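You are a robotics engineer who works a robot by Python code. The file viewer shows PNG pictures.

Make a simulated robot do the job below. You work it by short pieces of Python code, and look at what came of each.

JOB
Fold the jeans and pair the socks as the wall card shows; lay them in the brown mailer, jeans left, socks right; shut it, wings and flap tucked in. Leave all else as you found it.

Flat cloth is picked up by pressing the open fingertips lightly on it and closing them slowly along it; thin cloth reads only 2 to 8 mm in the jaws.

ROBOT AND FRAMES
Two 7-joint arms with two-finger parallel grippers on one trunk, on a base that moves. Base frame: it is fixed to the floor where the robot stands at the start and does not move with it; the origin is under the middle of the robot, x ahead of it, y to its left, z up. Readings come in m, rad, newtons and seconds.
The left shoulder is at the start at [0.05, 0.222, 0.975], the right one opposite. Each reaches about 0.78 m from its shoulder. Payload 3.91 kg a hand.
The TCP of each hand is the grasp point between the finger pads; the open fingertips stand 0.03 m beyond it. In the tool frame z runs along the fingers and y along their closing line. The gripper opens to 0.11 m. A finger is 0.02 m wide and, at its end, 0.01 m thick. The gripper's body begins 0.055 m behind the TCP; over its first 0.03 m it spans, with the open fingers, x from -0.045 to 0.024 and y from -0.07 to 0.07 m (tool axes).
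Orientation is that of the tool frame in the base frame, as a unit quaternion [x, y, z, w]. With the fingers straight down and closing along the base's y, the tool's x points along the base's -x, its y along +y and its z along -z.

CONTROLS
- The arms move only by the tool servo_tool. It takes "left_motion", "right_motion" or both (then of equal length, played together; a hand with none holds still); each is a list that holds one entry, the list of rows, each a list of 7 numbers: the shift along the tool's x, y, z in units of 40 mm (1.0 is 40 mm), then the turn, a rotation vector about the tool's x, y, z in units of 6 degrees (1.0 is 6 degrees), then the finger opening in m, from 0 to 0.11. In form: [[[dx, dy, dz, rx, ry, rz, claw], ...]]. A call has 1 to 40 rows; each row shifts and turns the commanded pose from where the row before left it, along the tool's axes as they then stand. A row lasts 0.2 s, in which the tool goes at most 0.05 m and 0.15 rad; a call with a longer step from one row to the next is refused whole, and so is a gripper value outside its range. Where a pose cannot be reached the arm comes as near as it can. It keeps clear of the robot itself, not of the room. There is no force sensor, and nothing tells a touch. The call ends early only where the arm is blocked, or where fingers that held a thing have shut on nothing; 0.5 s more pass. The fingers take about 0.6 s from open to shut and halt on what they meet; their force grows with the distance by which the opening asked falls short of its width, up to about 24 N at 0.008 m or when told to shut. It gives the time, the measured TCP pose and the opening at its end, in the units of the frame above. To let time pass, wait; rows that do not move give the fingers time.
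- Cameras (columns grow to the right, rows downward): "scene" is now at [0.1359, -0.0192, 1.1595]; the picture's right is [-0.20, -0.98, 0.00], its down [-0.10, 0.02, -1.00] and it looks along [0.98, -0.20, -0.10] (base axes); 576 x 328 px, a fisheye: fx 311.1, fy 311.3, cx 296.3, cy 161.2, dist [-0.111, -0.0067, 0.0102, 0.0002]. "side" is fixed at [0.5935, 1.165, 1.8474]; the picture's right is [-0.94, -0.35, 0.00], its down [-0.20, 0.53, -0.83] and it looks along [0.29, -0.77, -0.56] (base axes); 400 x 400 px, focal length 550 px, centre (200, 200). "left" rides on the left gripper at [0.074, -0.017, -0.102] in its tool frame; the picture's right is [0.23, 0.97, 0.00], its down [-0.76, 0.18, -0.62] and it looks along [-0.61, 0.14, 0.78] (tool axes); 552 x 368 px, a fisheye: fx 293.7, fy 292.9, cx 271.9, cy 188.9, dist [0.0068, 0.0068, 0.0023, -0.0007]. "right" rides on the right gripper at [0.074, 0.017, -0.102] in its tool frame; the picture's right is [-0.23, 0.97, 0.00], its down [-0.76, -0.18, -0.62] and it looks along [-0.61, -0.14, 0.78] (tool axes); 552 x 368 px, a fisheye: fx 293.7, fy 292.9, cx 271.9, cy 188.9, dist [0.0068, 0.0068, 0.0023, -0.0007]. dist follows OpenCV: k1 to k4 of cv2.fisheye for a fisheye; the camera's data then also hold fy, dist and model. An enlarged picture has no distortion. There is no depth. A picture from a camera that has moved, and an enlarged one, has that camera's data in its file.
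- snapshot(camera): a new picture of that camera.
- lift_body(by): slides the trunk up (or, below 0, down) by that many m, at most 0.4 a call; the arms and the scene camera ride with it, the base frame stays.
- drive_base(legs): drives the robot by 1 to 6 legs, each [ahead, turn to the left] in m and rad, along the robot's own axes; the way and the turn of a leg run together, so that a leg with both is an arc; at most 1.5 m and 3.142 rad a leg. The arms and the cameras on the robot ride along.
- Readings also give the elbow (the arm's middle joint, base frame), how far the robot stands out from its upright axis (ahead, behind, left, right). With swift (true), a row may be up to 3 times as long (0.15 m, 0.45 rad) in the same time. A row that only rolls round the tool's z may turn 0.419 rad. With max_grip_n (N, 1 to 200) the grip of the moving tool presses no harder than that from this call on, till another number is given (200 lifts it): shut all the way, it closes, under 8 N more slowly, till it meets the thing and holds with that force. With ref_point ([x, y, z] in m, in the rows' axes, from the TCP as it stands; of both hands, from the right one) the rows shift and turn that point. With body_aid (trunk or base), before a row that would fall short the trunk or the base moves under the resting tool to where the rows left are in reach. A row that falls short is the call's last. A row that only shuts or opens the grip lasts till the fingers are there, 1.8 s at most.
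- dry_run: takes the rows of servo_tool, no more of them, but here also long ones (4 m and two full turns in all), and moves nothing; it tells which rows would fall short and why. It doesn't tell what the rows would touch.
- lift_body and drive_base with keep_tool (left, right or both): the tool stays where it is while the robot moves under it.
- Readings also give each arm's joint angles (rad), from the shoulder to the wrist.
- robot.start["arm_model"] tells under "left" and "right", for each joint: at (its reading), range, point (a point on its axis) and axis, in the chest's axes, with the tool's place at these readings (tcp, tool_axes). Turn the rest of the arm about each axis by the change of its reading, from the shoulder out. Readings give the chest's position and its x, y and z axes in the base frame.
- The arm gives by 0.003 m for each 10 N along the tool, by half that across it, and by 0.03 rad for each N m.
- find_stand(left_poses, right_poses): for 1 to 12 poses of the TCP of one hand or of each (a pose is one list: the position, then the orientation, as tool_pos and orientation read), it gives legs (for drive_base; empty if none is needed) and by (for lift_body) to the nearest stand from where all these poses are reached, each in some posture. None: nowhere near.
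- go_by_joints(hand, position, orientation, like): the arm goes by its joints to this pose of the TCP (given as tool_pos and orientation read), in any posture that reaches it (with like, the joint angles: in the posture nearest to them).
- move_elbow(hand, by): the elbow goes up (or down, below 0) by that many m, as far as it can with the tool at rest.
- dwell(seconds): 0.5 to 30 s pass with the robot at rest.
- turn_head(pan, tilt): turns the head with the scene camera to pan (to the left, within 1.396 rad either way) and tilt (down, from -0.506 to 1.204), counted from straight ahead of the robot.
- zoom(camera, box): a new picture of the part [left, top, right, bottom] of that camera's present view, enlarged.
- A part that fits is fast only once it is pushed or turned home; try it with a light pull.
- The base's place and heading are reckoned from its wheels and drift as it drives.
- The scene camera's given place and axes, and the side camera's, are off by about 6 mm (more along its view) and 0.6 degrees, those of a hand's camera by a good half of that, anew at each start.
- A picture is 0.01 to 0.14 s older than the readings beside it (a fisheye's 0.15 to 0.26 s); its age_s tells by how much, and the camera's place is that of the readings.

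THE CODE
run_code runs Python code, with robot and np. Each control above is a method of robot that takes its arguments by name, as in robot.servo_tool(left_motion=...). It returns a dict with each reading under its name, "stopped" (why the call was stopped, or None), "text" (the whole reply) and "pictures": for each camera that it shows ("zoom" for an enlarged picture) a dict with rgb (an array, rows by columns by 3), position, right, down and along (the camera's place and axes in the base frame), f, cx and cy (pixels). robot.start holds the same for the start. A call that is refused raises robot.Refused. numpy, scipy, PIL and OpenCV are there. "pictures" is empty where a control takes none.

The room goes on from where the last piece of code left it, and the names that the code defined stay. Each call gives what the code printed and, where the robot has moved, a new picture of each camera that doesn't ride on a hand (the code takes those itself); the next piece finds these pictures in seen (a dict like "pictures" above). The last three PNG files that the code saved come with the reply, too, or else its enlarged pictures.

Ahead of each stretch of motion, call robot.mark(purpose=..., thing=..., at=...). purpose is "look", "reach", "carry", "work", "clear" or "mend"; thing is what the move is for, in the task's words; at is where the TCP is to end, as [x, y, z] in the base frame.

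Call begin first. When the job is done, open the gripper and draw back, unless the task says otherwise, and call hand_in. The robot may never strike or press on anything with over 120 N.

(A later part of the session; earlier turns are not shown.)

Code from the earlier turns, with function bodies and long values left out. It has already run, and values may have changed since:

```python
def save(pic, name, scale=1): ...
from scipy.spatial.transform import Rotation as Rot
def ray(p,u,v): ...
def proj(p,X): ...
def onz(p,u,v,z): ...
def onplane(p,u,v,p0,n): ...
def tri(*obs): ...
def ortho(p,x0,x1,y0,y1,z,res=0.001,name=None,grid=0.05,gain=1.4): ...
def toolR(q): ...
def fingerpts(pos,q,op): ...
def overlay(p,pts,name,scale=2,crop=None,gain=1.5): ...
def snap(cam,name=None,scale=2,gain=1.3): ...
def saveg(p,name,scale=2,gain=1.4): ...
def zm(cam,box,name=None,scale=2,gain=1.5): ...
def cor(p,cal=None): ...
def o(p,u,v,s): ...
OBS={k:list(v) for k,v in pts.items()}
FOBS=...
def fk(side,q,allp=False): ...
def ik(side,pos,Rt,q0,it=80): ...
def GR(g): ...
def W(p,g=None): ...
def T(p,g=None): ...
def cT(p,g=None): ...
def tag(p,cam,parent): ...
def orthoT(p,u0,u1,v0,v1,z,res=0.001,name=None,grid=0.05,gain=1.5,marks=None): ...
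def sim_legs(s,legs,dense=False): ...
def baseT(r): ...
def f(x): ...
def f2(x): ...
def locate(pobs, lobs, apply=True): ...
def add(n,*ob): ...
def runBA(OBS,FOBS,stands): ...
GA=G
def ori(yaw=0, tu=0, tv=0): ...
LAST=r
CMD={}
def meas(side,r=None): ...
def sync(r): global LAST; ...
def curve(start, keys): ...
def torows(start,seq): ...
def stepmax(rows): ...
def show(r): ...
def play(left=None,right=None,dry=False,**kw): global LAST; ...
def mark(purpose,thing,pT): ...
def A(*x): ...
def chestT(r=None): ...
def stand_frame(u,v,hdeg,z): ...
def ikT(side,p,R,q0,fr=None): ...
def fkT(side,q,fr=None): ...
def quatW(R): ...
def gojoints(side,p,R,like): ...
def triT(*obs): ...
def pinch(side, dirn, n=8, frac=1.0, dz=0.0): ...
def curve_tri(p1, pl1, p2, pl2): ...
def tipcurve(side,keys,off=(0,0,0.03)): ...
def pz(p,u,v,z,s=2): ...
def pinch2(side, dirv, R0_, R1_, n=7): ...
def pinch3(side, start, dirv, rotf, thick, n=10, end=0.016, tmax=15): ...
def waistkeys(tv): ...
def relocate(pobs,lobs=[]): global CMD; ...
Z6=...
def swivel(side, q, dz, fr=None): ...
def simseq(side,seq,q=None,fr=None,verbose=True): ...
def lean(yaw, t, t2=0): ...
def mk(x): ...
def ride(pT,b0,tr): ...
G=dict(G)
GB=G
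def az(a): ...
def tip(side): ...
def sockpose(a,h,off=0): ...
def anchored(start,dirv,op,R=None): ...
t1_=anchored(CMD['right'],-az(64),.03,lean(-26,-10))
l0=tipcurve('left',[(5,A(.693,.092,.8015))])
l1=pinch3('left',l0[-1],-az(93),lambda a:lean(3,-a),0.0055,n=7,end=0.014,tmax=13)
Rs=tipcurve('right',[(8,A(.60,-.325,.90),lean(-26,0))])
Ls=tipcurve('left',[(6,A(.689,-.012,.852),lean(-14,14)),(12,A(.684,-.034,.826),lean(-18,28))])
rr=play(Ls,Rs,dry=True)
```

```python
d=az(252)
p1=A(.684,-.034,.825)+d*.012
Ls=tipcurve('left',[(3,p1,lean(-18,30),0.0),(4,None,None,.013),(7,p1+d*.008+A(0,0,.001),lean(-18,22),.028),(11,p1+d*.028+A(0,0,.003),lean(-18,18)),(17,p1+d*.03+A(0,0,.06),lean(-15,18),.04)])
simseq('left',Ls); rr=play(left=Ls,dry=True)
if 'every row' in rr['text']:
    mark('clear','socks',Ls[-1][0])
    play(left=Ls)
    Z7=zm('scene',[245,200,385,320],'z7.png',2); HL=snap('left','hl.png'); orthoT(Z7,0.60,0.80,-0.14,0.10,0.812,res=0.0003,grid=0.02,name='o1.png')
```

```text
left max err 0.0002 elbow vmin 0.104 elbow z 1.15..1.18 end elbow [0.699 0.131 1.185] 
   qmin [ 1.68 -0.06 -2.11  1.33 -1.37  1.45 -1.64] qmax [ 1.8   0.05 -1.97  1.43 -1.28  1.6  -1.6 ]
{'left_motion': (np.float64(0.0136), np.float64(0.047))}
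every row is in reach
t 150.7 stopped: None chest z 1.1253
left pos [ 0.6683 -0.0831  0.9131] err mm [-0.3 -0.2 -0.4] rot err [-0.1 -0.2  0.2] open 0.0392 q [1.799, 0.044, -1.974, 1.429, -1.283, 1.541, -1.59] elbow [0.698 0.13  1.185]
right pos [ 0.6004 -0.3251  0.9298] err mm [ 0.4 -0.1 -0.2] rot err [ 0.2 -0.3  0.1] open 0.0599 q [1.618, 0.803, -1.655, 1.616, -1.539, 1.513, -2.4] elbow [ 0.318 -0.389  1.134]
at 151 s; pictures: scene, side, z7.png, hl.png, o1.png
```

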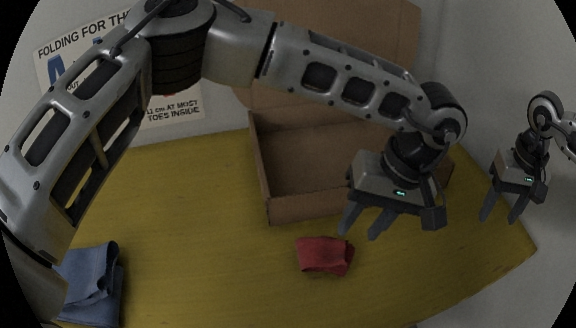

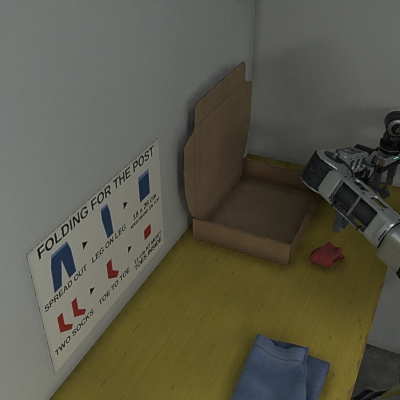

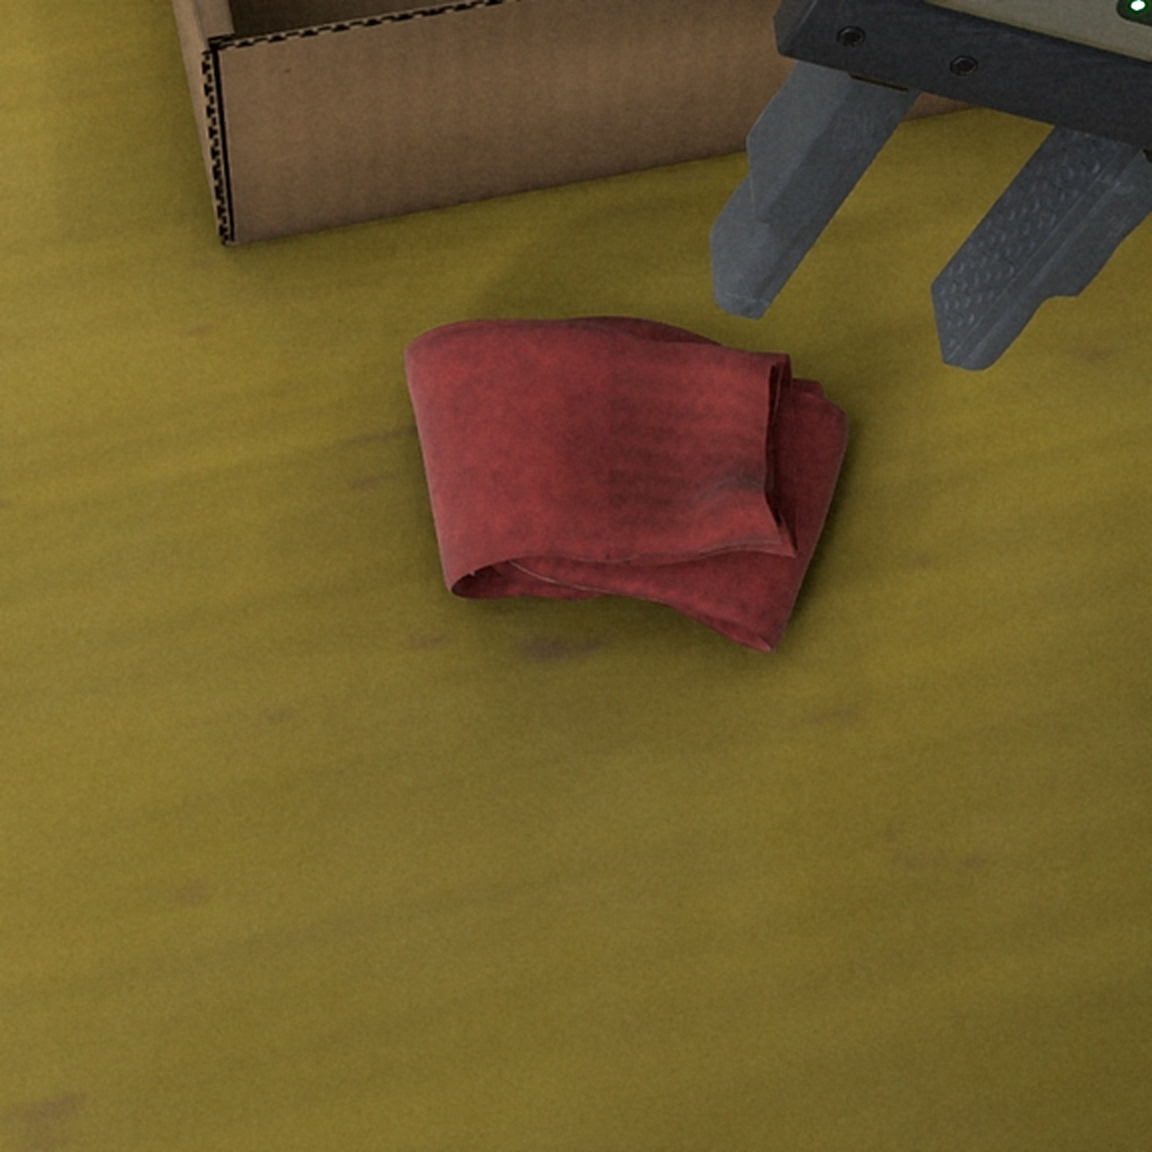

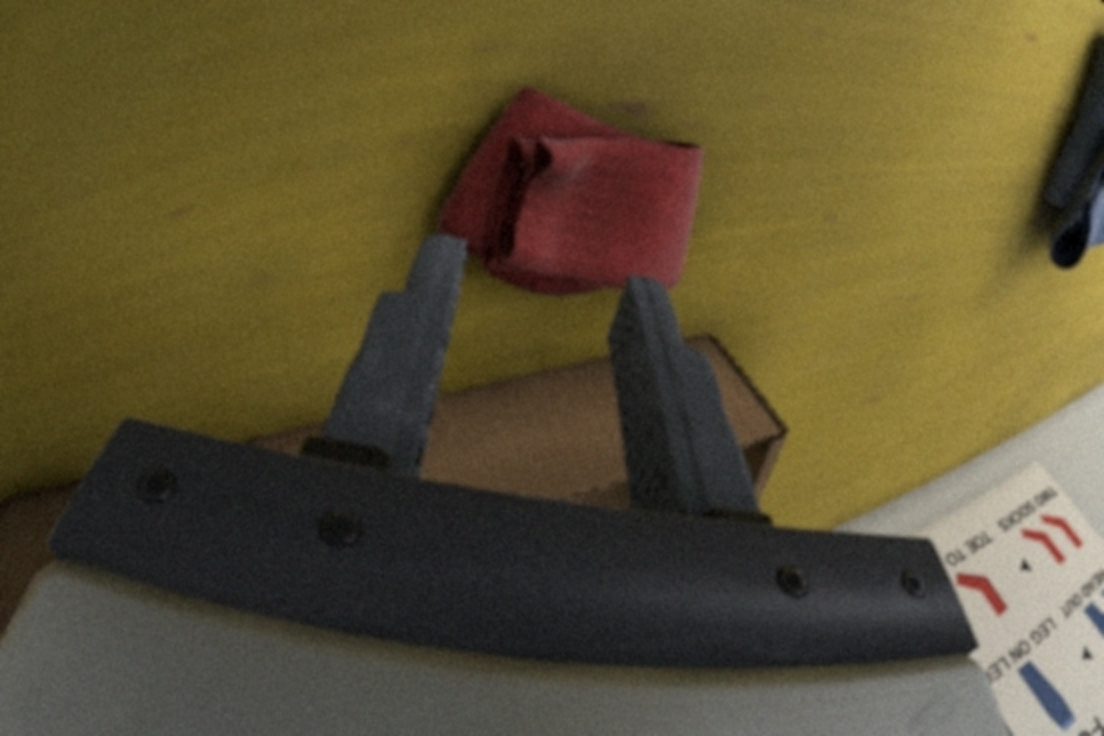

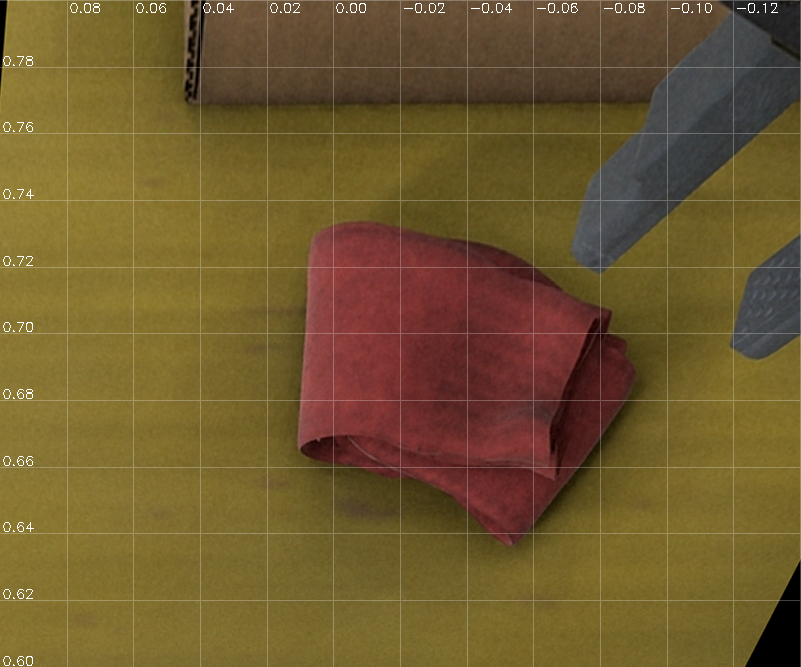

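```python
Ls=tipcurve('left',[(4,A(.672,-.05,.915)),(14,A(.66,.27,.92),lean(15,0),0.0)])
simseq('left',Ls); rr=play(left=Ls,dry=True)
if 'every row' in rr['text']:
    mark('reach','jeans',A(.62,.43,.95))
    play(left=Ls)
    r=robot.drive_base(legs=[[0.055,float(np.radians(28))]]); G=dict(G); sync(r); print(r['stopped'],baseT(r)); show(r)
    S8=snap('scene','s8.png')
```

```text
left max err 0.0102 elbow vmin 0.134 elbow z 1.10..1.22 end elbow [0.588 0.542 1.104] 
   qmin [ 1.81  0.06 -2.16  1.44 -1.5   1.39 -1.59] qmax [ 2.26  1.69 -1.94  2.48 -1.25  1.71 -1.2 ]
{'left_motion': (np.float64(0.0466), np.float64(0.065))}
left hand would fall short: row 13 (row 13: joint 4 at its end (1 is at the shoulder); short by 0.023 m and 0.017 rad; the last pose is in reach with the trunk moved by -0.05 m; with body_aid the robot looks for a place from which the rows are in reach)
at 151 s; pictures: scene, side
```

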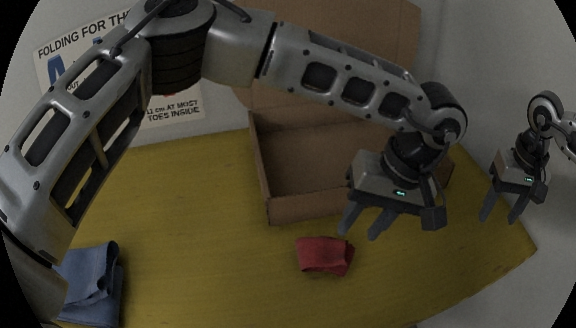

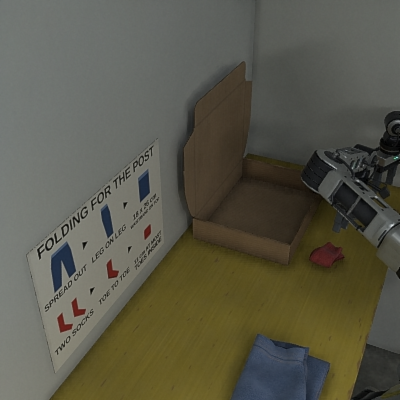

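```python
Ls=tipcurve('left',[(4,A(.675,-.05,.915)),(13,A(.71,.21,.92),lean(15,0),0.0)])
simseq('left',Ls); rr=play(left=Ls,dry=True)
if 'every row' in rr['text']:
    mark('reach','jeans',A(.67,.39,.95))
    play(left=Ls)
    r=robot.drive_base(legs=[[0.055,float(np.radians(28))]]); G=dict(G); sync(r); print(r['stopped'],baseT(r)); show(r)
    S8=snap('scene','s8.png')
```

```text
left max err 0.0002 elbow vmin 0.134 elbow z 1.16..1.22 end elbow [0.654 0.493 1.16 ] 
   qmin [ 1.81  0.06 -2.13  1.44 -1.48  1.39 -1.59] qmax [ 2.14  1.35 -1.94  2.31 -1.25  1.54 -1.27]
{'left_motion': (np.float64(0.0423), np.float64(0.07))}
every row is in reach
t 153.7 stopped: None chest z 1.1244
left pos [0.7091 0.2095 0.9492] err mm [-0.9 -0.5 -0.8] rot err [0.1 0.  0.1] open 0.0 q [2.149, 1.349, -2.135, 2.316, -1.48, 1.494, -1.428] elbow [0.655 0.491 1.16 ]
right pos [ 0.6004 -0.3251  0.9299] err mm [ 0.4 -0.1 -0.1] rot err [ 0.2 -0.3  0.1] open 0.0599 q [1.62, 0.803, -1.655, 1.616, -1.538, 1.515, -2.4] elbow [ 0.318 -0.389  1.134]
None [ 0.3468  0.1002 -0.0569]
t 155.6 stopped: None chest z 1.1244
left pos [0.6729 0.3714 0.9495] err mm [0. 0. 0.] rot err [0. 0. 0.] open 0.0 q [2.149, 1.349, -2.133, 2.316, -1.478, 1.496, -1.428] elbow [0.497 0.599 1.16 ]
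right pos [ 0.8171 -0.1552  0.9297] err mm [0. 0. 0.] rot err [0. 0. 0.] open 0.0599 q [1.62, 0.801, -1.655, 1.613, -1.538, 1.518, -2.4] elbow [ 0.594 -0.338  1.134]
at 156 s; pictures: scene, side, s8.png
```

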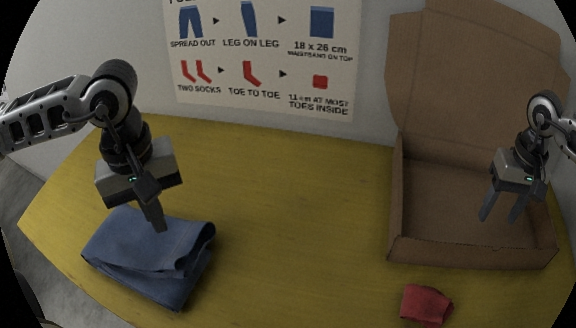

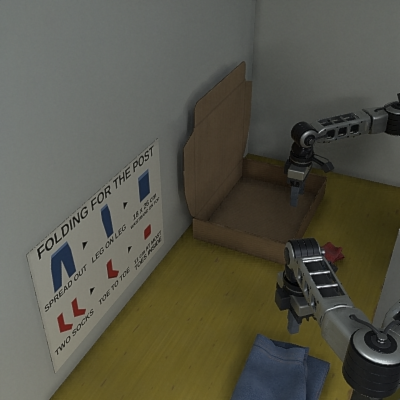

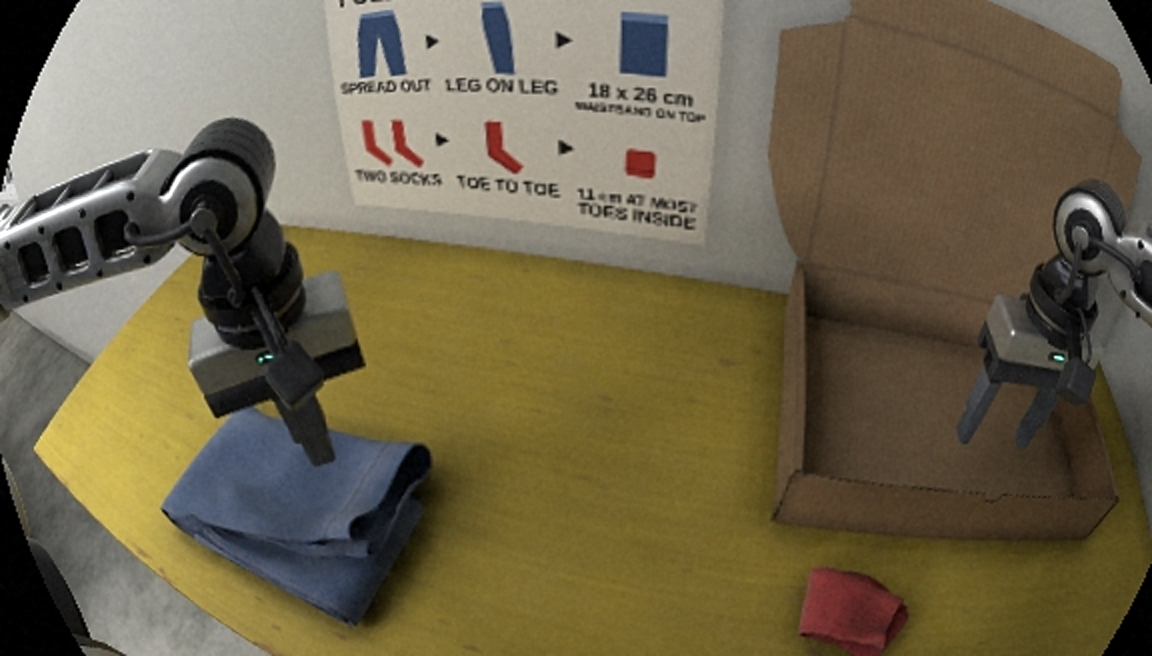

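```python
Z9=zm('scene',[372,0,576,275],'z9.png',2)
Z10=zm('scene',[75,195,225,320],'z10.png',2)
Z11=zm('scene',[375,0,500,160],'z11.png',2)
```

```text
at 156 s; pictures: z9.png, z10.png, z11.png
```

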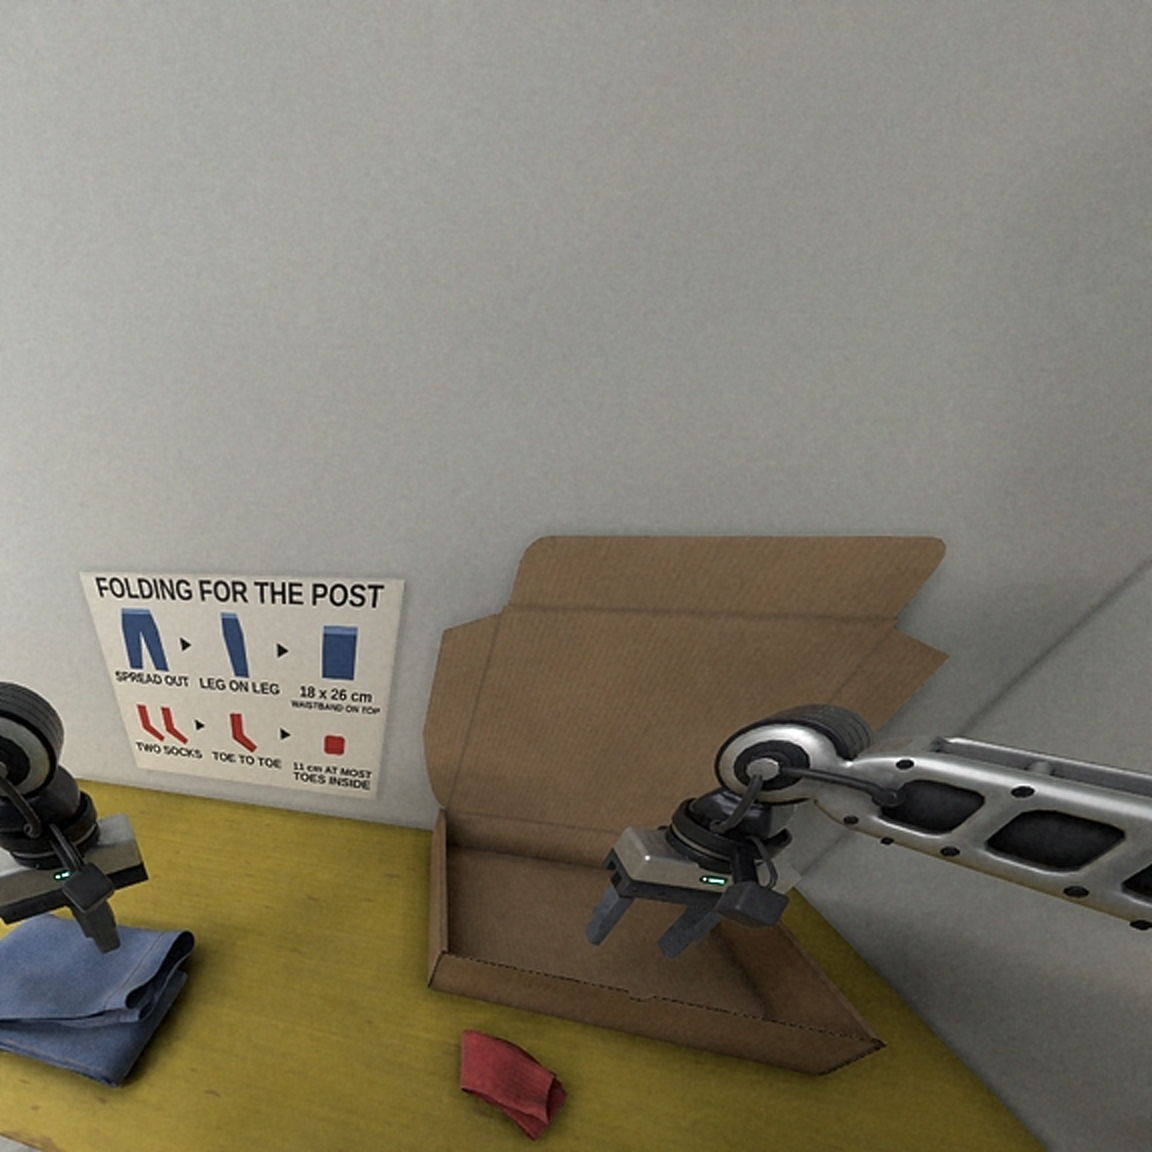

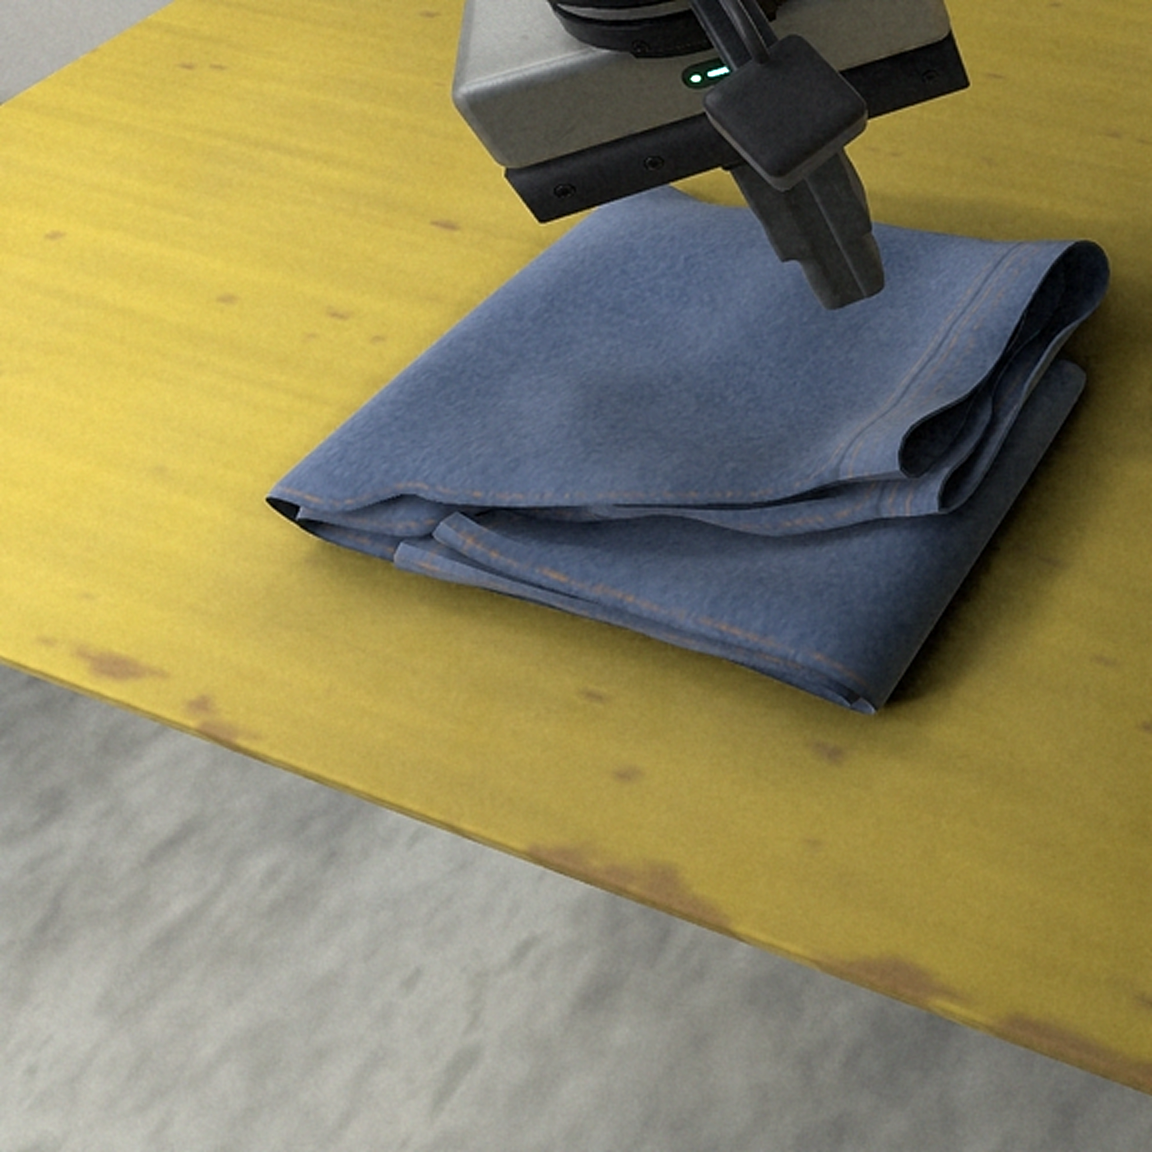

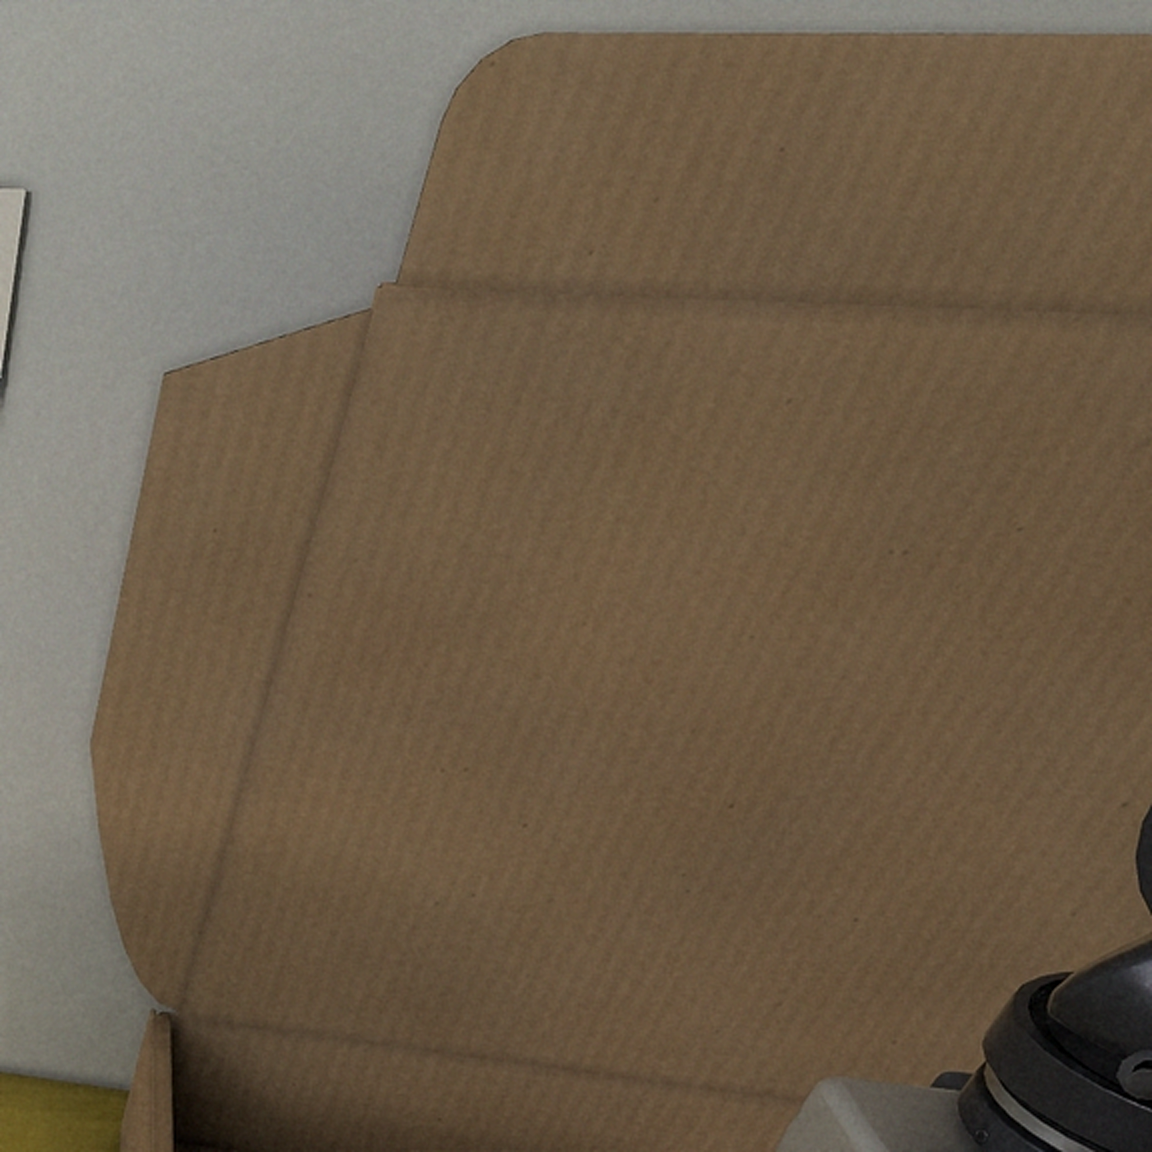

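```python
GC=G
add('FLtop',o(S8,795,471,2),o(Z9,442,952,2)); add('FLbot',o(S8,773,519,2),o(Z9,428,987,2)); add('FRtop',o(Z9,886,1046,2),o(S8,1119,499,2))
add('LwingTop',o(Z11,164,374,2)); add('LflapCr',o(Z11,379,284,2)); add('RwingTop',o(Z9,949,656,2)); add('RflapCr',o(Z9,897,620,2))
add('cardBR',o(S8,705,246,2)); add('cardBL',o(S8,355,204,2)); add('ar2',o(S8,573,41,2)); add('ar4',o(S8,574,148,2)); add('ar3',o(S8,449,140,2)); add('BLtop',o(Z11,152,1013,2))
old={s:(W(c[0]),Rot.from_matrix(GR(G))*c[1],c[2]) for s,c in CMD.items()}
XT=runBA(OBS,FOBS,[GA,GB,GC])
for s,c in old.items(): CMD[s]=(T(c[0]),Rot.from_matrix(GR(G).T)*c[1],c[2])
for n in ['FLtop','FLbot','BLtop','FRtop','BRtopin','BRbotin','LwingTop','LflapCr','RwingTop','RflapCr','cardBR']: print(n,XT[n])
print(baseT(LAST))
q=cT(Z11)
for px in [(370,309),(164,374),(91,745),(100,835),(115,920),(132,975),(152,1003),(180,1015),(280,660),(398,283),(443,118),(545,33),(1100,33),(800,1100)]:
    print(px,onplane(q,px[0]/2,px[1]/2,[1.0765,0,0],[1,0,0]))
print('wb',triT(o(Z6,906,503,2),o(Z10,900,445,2)),'fold',pz(Z10,877,712,.81),pz(Z10,1087,375,.81),pz(Z10,266,500,.82))
```

```text
rms 0.7209199578314514 max 4.984297659991348 finger [0.0095 0.0012 0.0296]
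stand -4.839384404956498 [ 0.0233 -0.011 ]
stand -3.056289789726765 [ 0.0487 -0.0208]
stand -4.183823628936022 [ 0.047  -0.0147]
scene [-0.0001 -0.0056  0.0038] [ 0.3538 -0.2081  0.1892]
side [-0.0029 -0.0004 -0.007 ] [-0.2861 -0.2963  0.2385]
left [ 0.0005 -0.0009  0.0036] [-0.1401 -0.0995 -0.006 ]
right [0.0012 0.0025 0.0026] [-0.3808 -0.5786 -0.2949]
FLtop [0.78   0.0431 0.8754]
FLbot [0.7791 0.0441 0.8032]
BLtop [1.0789 0.0461 0.8754]
FRtop [ 0.7795 -0.3545  0.8748]
BRtopin [ 1.0752 -0.3433  0.879 ]
BRbotin [ 1.0742 -0.3429  0.8065]
LwingTop [1.0773 0.0975 1.1413]
LflapCr [1.0767 0.0344 1.1718]
RwingTop [ 1.0764 -0.4019  1.1413]
RflapCr [ 1.0768 -0.338   1.1714]
cardBR [1.1176 0.1576 0.8505]
[ 0.347  0.101 -0.037]
(370, 309) [1.0765 0.0352 1.1639]
(164, 374) [1.0765 0.0977 1.1413]
(91, 745) [1.0765 0.0975 1.002 ]
(100, 835) [1.0765 0.0862 0.962 ]
(115, 920) [1.0765 0.072  0.9216]
(132, 975) [1.0765 0.0591 0.8944]
(152, 1003) [1.0765 0.0473 0.8809]
(180, 1015) [1.0765 0.0337 0.8765]
(280, 660) [1.0765 0.033  1.0441]
(398, 283) [1.0765 0.0287 1.1717]
(443, 118) [1.0765 0.0292 1.2163]
(545, 33) [1.0765 0.0074 1.2374]
(1100, 33) [ 1.0765 -0.1355  1.2376]
(800, 1100) [ 1.0765 -0.2231  0.8769]
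wb (array([0.6412, 0.3654, 0.8537]), [0.0049, 0.0049]) fold [0.5778 0.3457 0.81  ] [0.7126 0.3387 0.81  ] [0.5785 0.6075 0.82  ]
at 156 s; pictures: none, as the robot has not moved
```

```python
def ptcurve(side,keys,offf):
    # keys move a point given in tool axes as a function of the opening
    p,R,op=CMD[side]
    seq=curve((p+R.apply(offf(op)),R,op),keys)
    return [(q-Q.apply(offf(o_)),Q,o_) for q,Q,o_ in seq]
low=lambda op: A(0,-op/2,0.03)
Ls=tipcurve('left',[(8,A(.667,.475,.87)),(14,A(.665,.487,.825),ori(45,0,-22))])
Rs=ptcurve('right',[(7,A(.76,-.03,.905)),(15,A(.685,.25,.85),None,.09),(22,A(.678,.328,.8062),ori(0,0,36))],low)
simseq('left',Ls); simseq('right',Rs); rr=play(Ls,Rs,dry=True)
if 'every row' in rr['text']:
    mark('reach','jeans, folded end',Rs[-1][0])
    play(Ls,Rs); HR=snap('right','hr.png'); Z10=zm('scene',[120,170,280,320],'z10.png',2)
```

```text
left max err 0.0001 elbow vmin 0.604 elbow z 1.09..1.16 end elbow [0.388 0.615 1.095] 
   qmin [ 2.07  1.37 -2.32  1.89 -1.52  1.28 -2.22] qmax [ 2.15  1.75 -2.14  2.31 -1.34  1.5  -1.45]
right max err 0.0001 elbow vmin -0.332 elbow z 1.04..1.13 end elbow [ 0.665 -0.052  1.04 ] 
   qmin [ 1.28 -0.22 -1.67  1.38 -1.86  0.86 -2.38] qmax [ 1.62  0.8  -1.58  1.87 -1.49  1.52 -1.51]
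{'left_motion': (np.float64(0.0199), np.float64(0.041)), 'right_motion': (np.float64(0.0433), np.float64(0.043))}
every row is in reach
t 160.3 stopped: None chest z 1.1244
left pos [0.6648 0.4989 0.853 ] err mm [-0.2  0.7  0.2] rot err [ 0.1 -0.  -0. ] open 0.0 q [1.887, 1.721, -2.171, 1.894, -1.316, 1.244, -2.236] elbow [0.39  0.616 1.105]
right pos [0.6774 0.3464 0.857 ] err mm [-0.6 -0.3  0.1] rot err [ 0.  -0.1  0.2] open 0.091 q [1.269, -0.213, -1.658, 1.388, -1.873, 0.869, -1.546] elbow [ 0.665 -0.052  1.037]
at 160 s; pictures: scene, side, hr.png, z10.png
```

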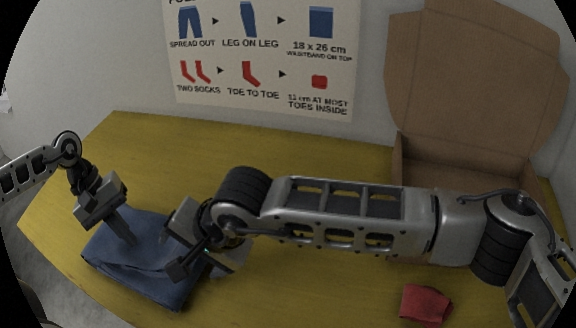

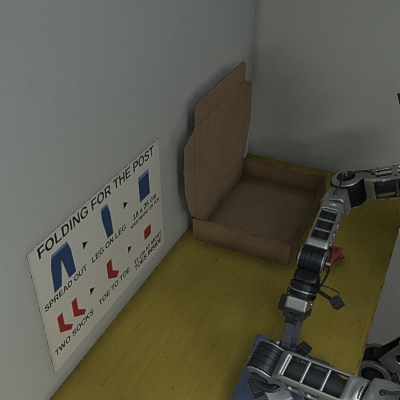

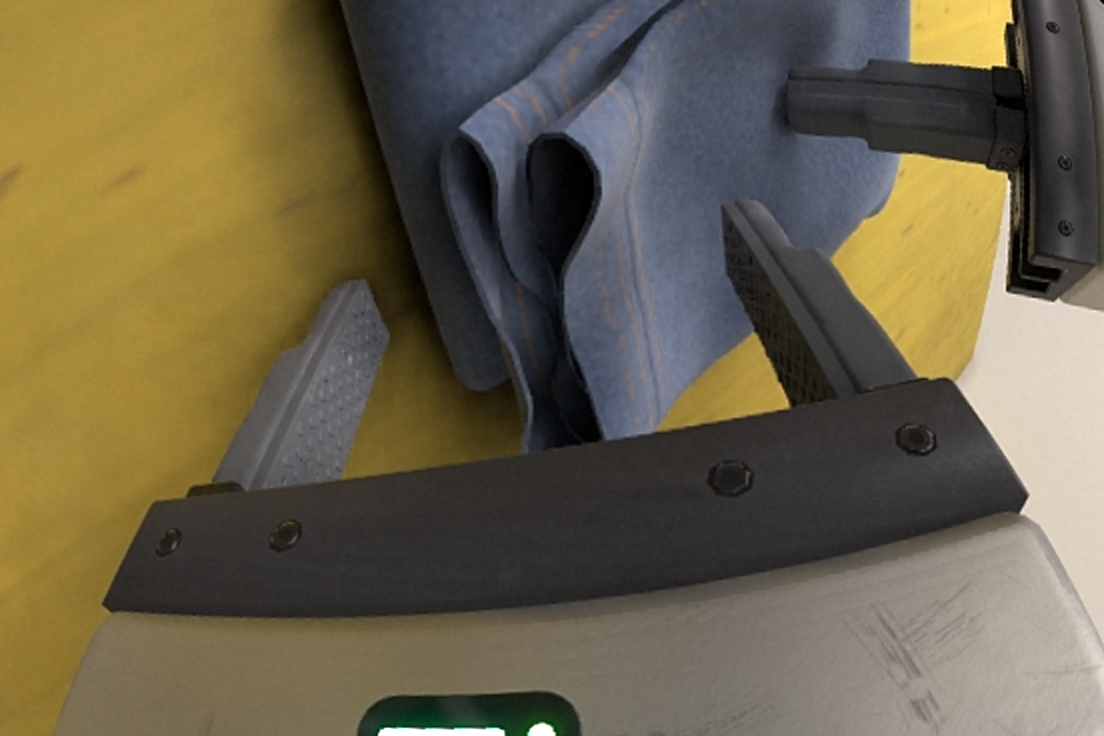

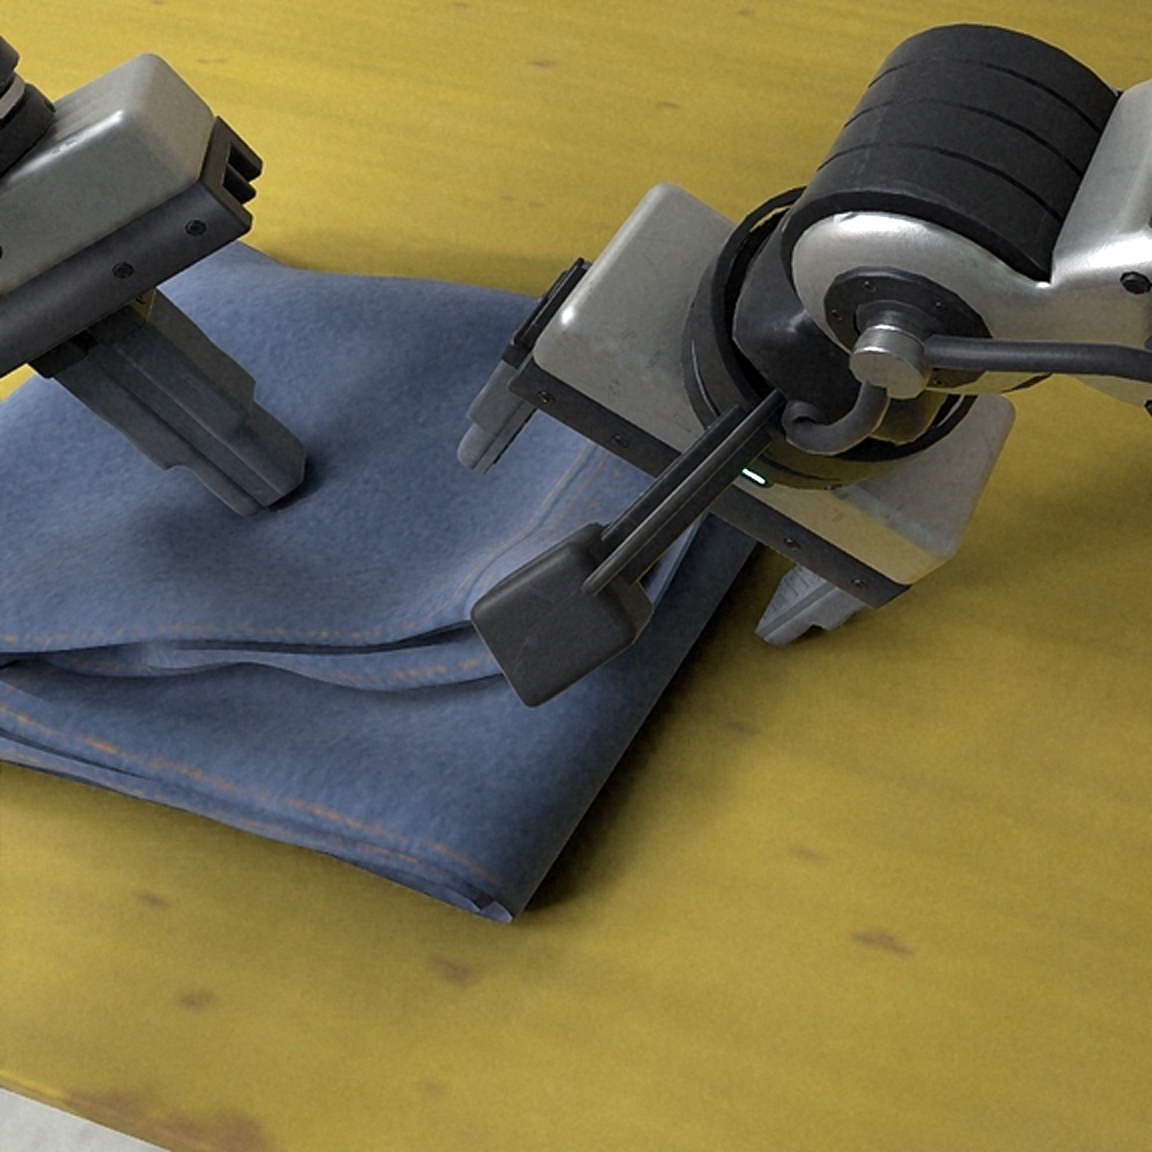

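```python
mark('work','jeans, folded end',A(.678,.39,.85))
Rs=ptcurve('right',[(5,A(.678,.354,.8055),ori(0,0,38)),(11,A(.678,.374,.813),ori(0,0,52))],low)
simseq('right',Rs); play(right=Rs); HR=snap('right','hr.png'); Z10=zm('scene',[120,170,280,320],'z10.png',2)
```

```text
right max err 0.0002 elbow vmin -0.059 elbow z 1.01..1.04 end elbow [ 0.654 -0.059  1.007] 
   qmin [ 1.15 -0.28 -1.66  1.29 -1.95  0.61 -1.6 ] qmax [ 1.27 -0.19 -1.63  1.38 -1.87  0.87 -1.55]
t 162.9 stopped: None chest z 1.1244
left pos [0.6648 0.4991 0.853 ] err mm [-0.2  0.9  0.2] rot err [ 0.1 -0.1 -0. ] open 0.0 q [1.887, 1.721, -2.171, 1.894, -1.316, 1.244, -2.236] elbow [0.39  0.616 1.105]
right pos [0.6774 0.3779 0.8664] err mm [-0.6 -0.1 -0.5] rot err [-0.2  0.1  0. ] open 0.0914 q [1.157, -0.192, -1.628, 1.374, -1.948, 0.614, -1.602] elbow [ 0.655 -0.058  1.007]
at 163 s; pictures: scene, side, hr.png, z10.png
```

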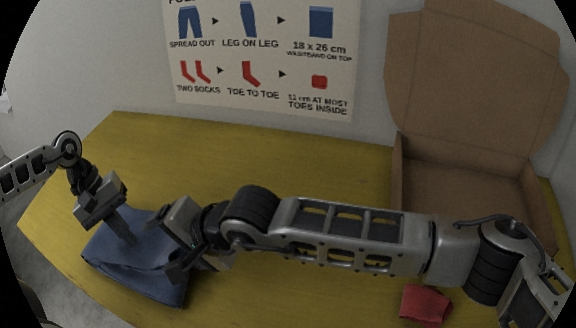

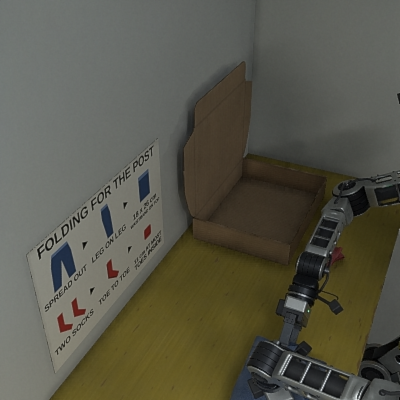

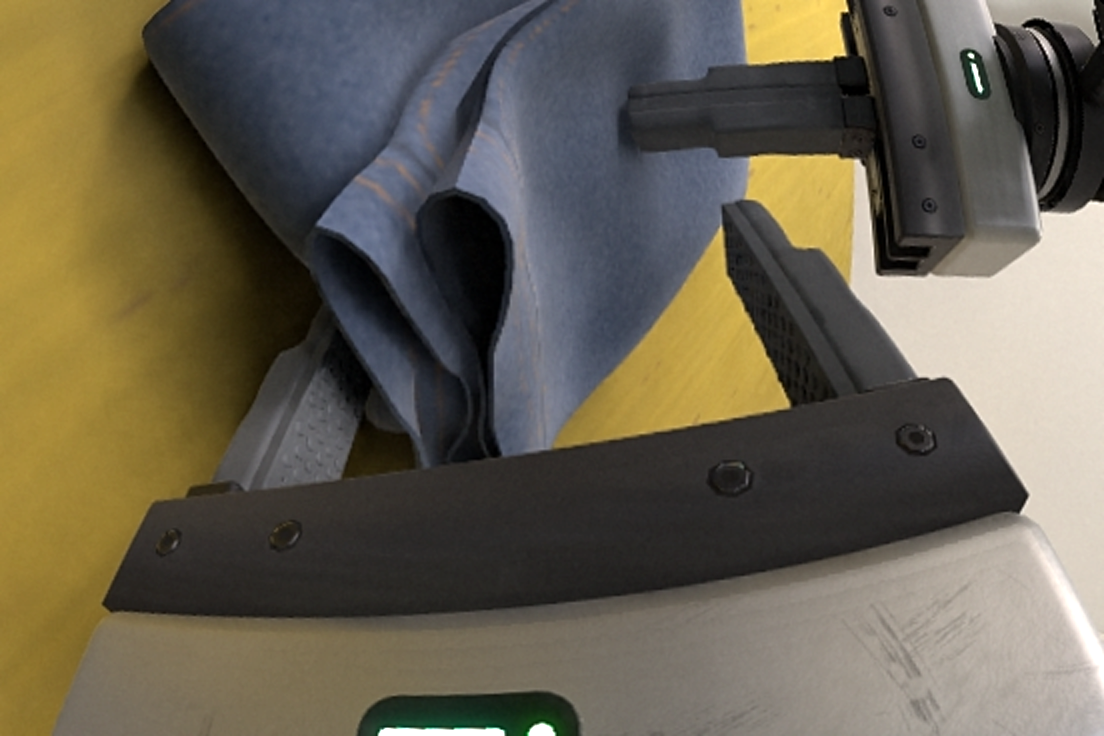

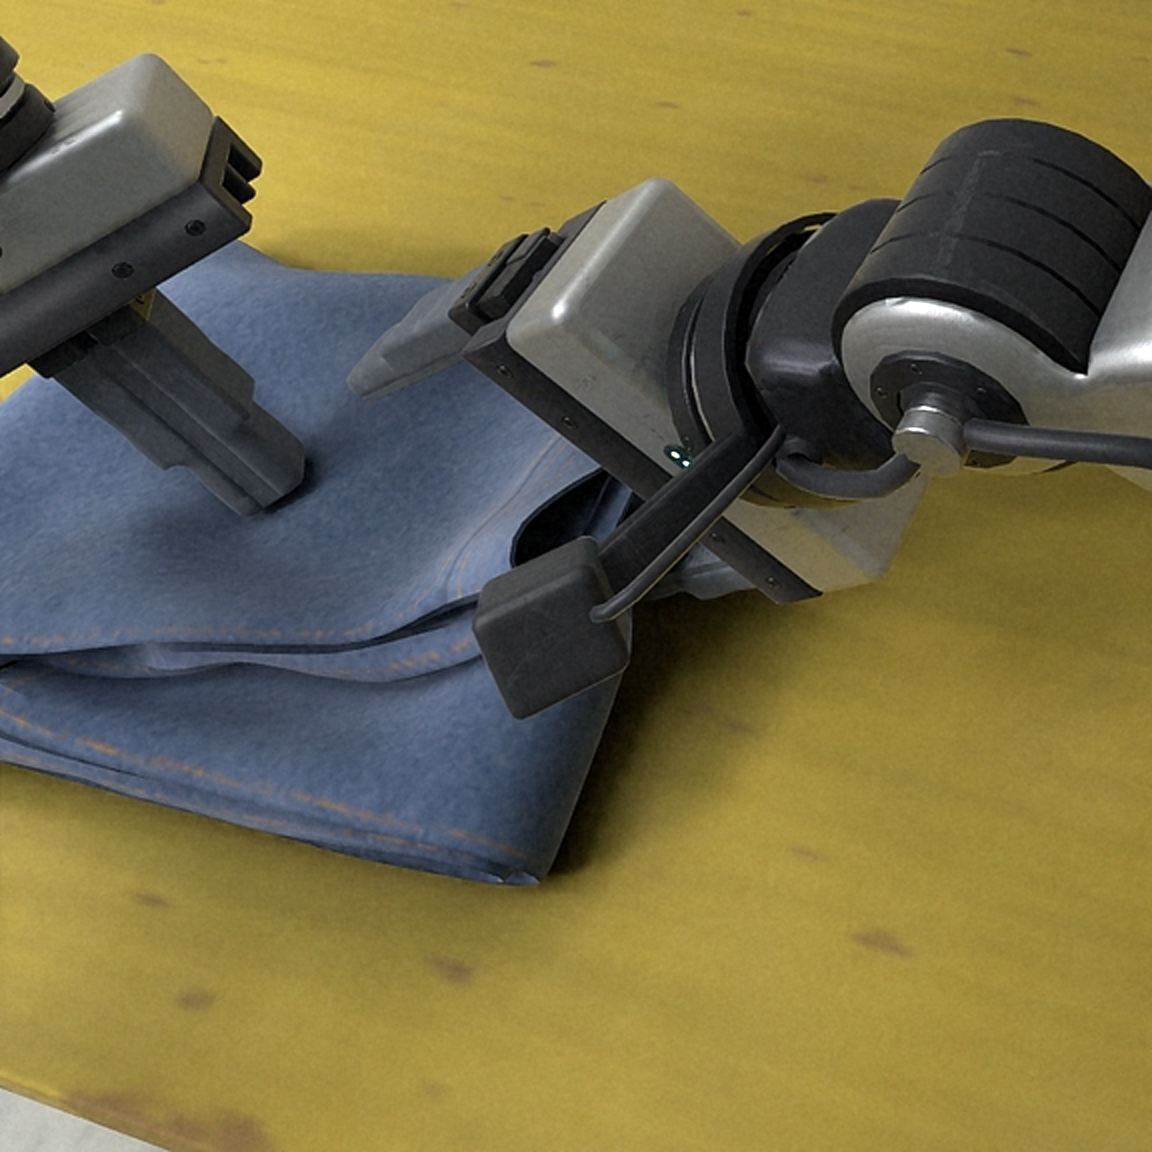

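```python
Zh=zm('right',[100,80,280,240],'zh.png',2,gain=2.2)
HL=snap('left','hl.png')
```

```text
at 163 s; pictures: zh.png, hl.png
```

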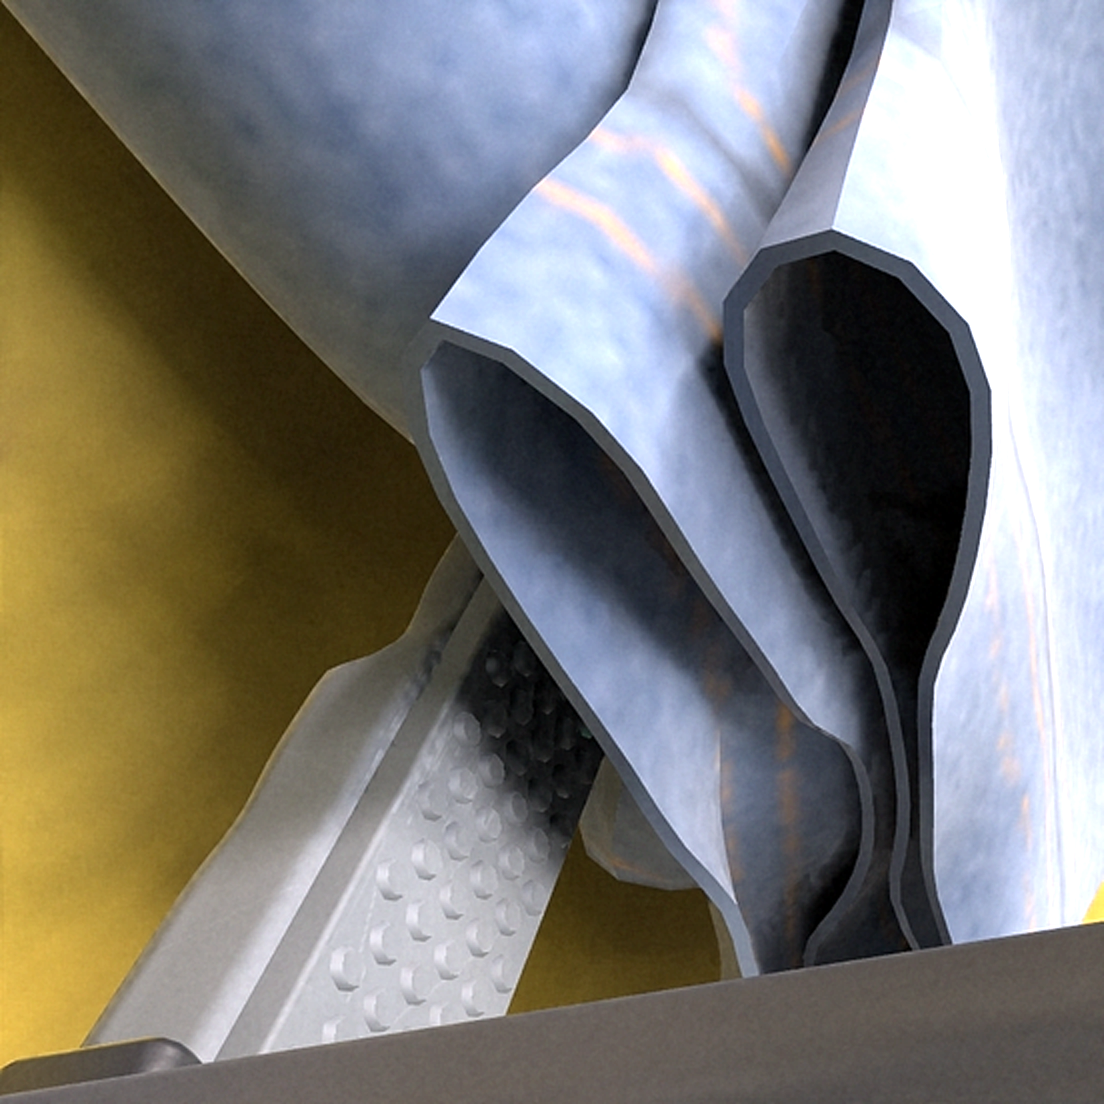

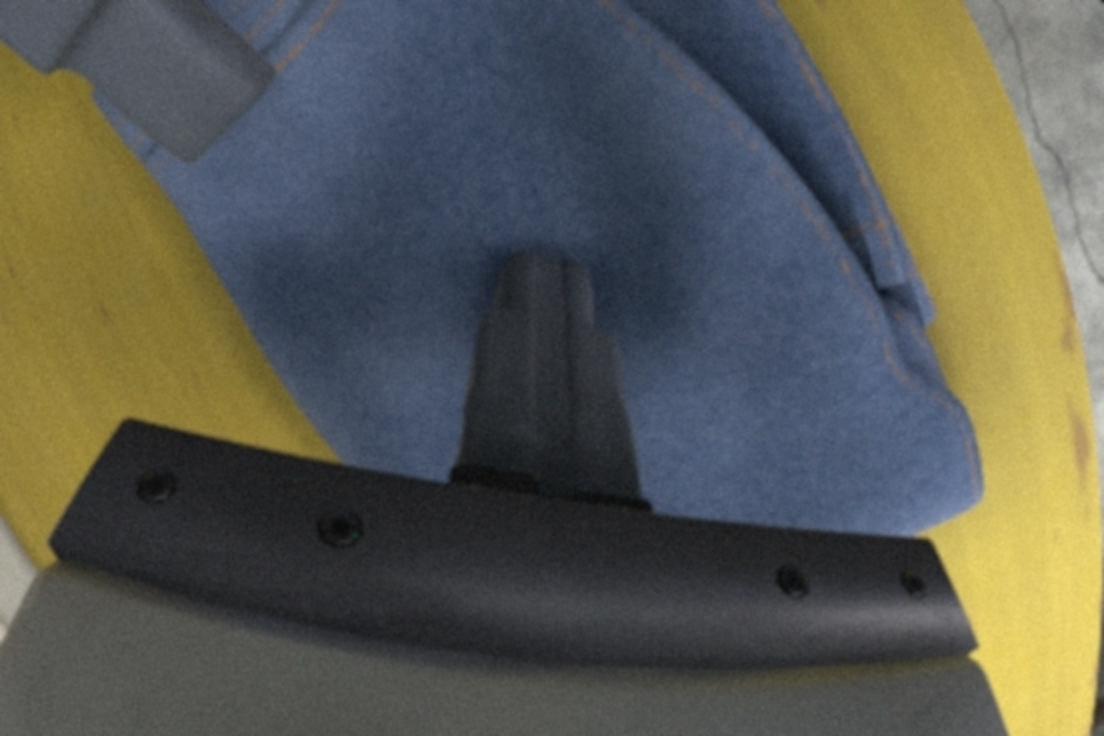

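```python
print(triT(o(HR,143,38,2),o(Z10,540,884,2)))
Rs=ptcurve('right',[(8,A(.678,.376,.842),ori(0,0,66),.08)],low)
simseq('right',Rs); play(right=Rs); HR=snap('right','hr.png',gain=1.8); Z10=zm('scene',[120,170,280,320],'z10.png',2)
```

```text
(array([0.5882, 0.3479, 0.8051]), [0.0, 0.0])
right max err 0.0002 elbow vmin -0.096 elbow z 0.98..1.01 end elbow [ 0.65  -0.096  0.983] 
   qmin [ 1.08 -0.18 -1.63  1.38 -1.99  0.4  -1.66] qmax [ 1.15 -0.06 -1.59  1.5  -1.95  0.6  -1.6 ]
t 165.0 stopped: None chest z 1.1244
left pos [0.6648 0.499  0.853 ] err mm [-0.2  0.8  0.2] rot err [ 0.1 -0.  -0. ] open 0.0 q [1.887, 1.721, -2.171, 1.894, -1.316, 1.244, -2.236] elbow [0.39  0.616 1.105]
right pos [0.6776 0.365  0.8903] err mm [-0.4  0.2 -0.4] rot err [ 0.1 -0.2  0.1] open 0.0818 q [1.073, -0.063, -1.588, 1.496, -1.983, 0.396, -1.665] elbow [ 0.65  -0.095  0.983]
at 166 s; pictures: scene, side, hr.png, z10.png
```

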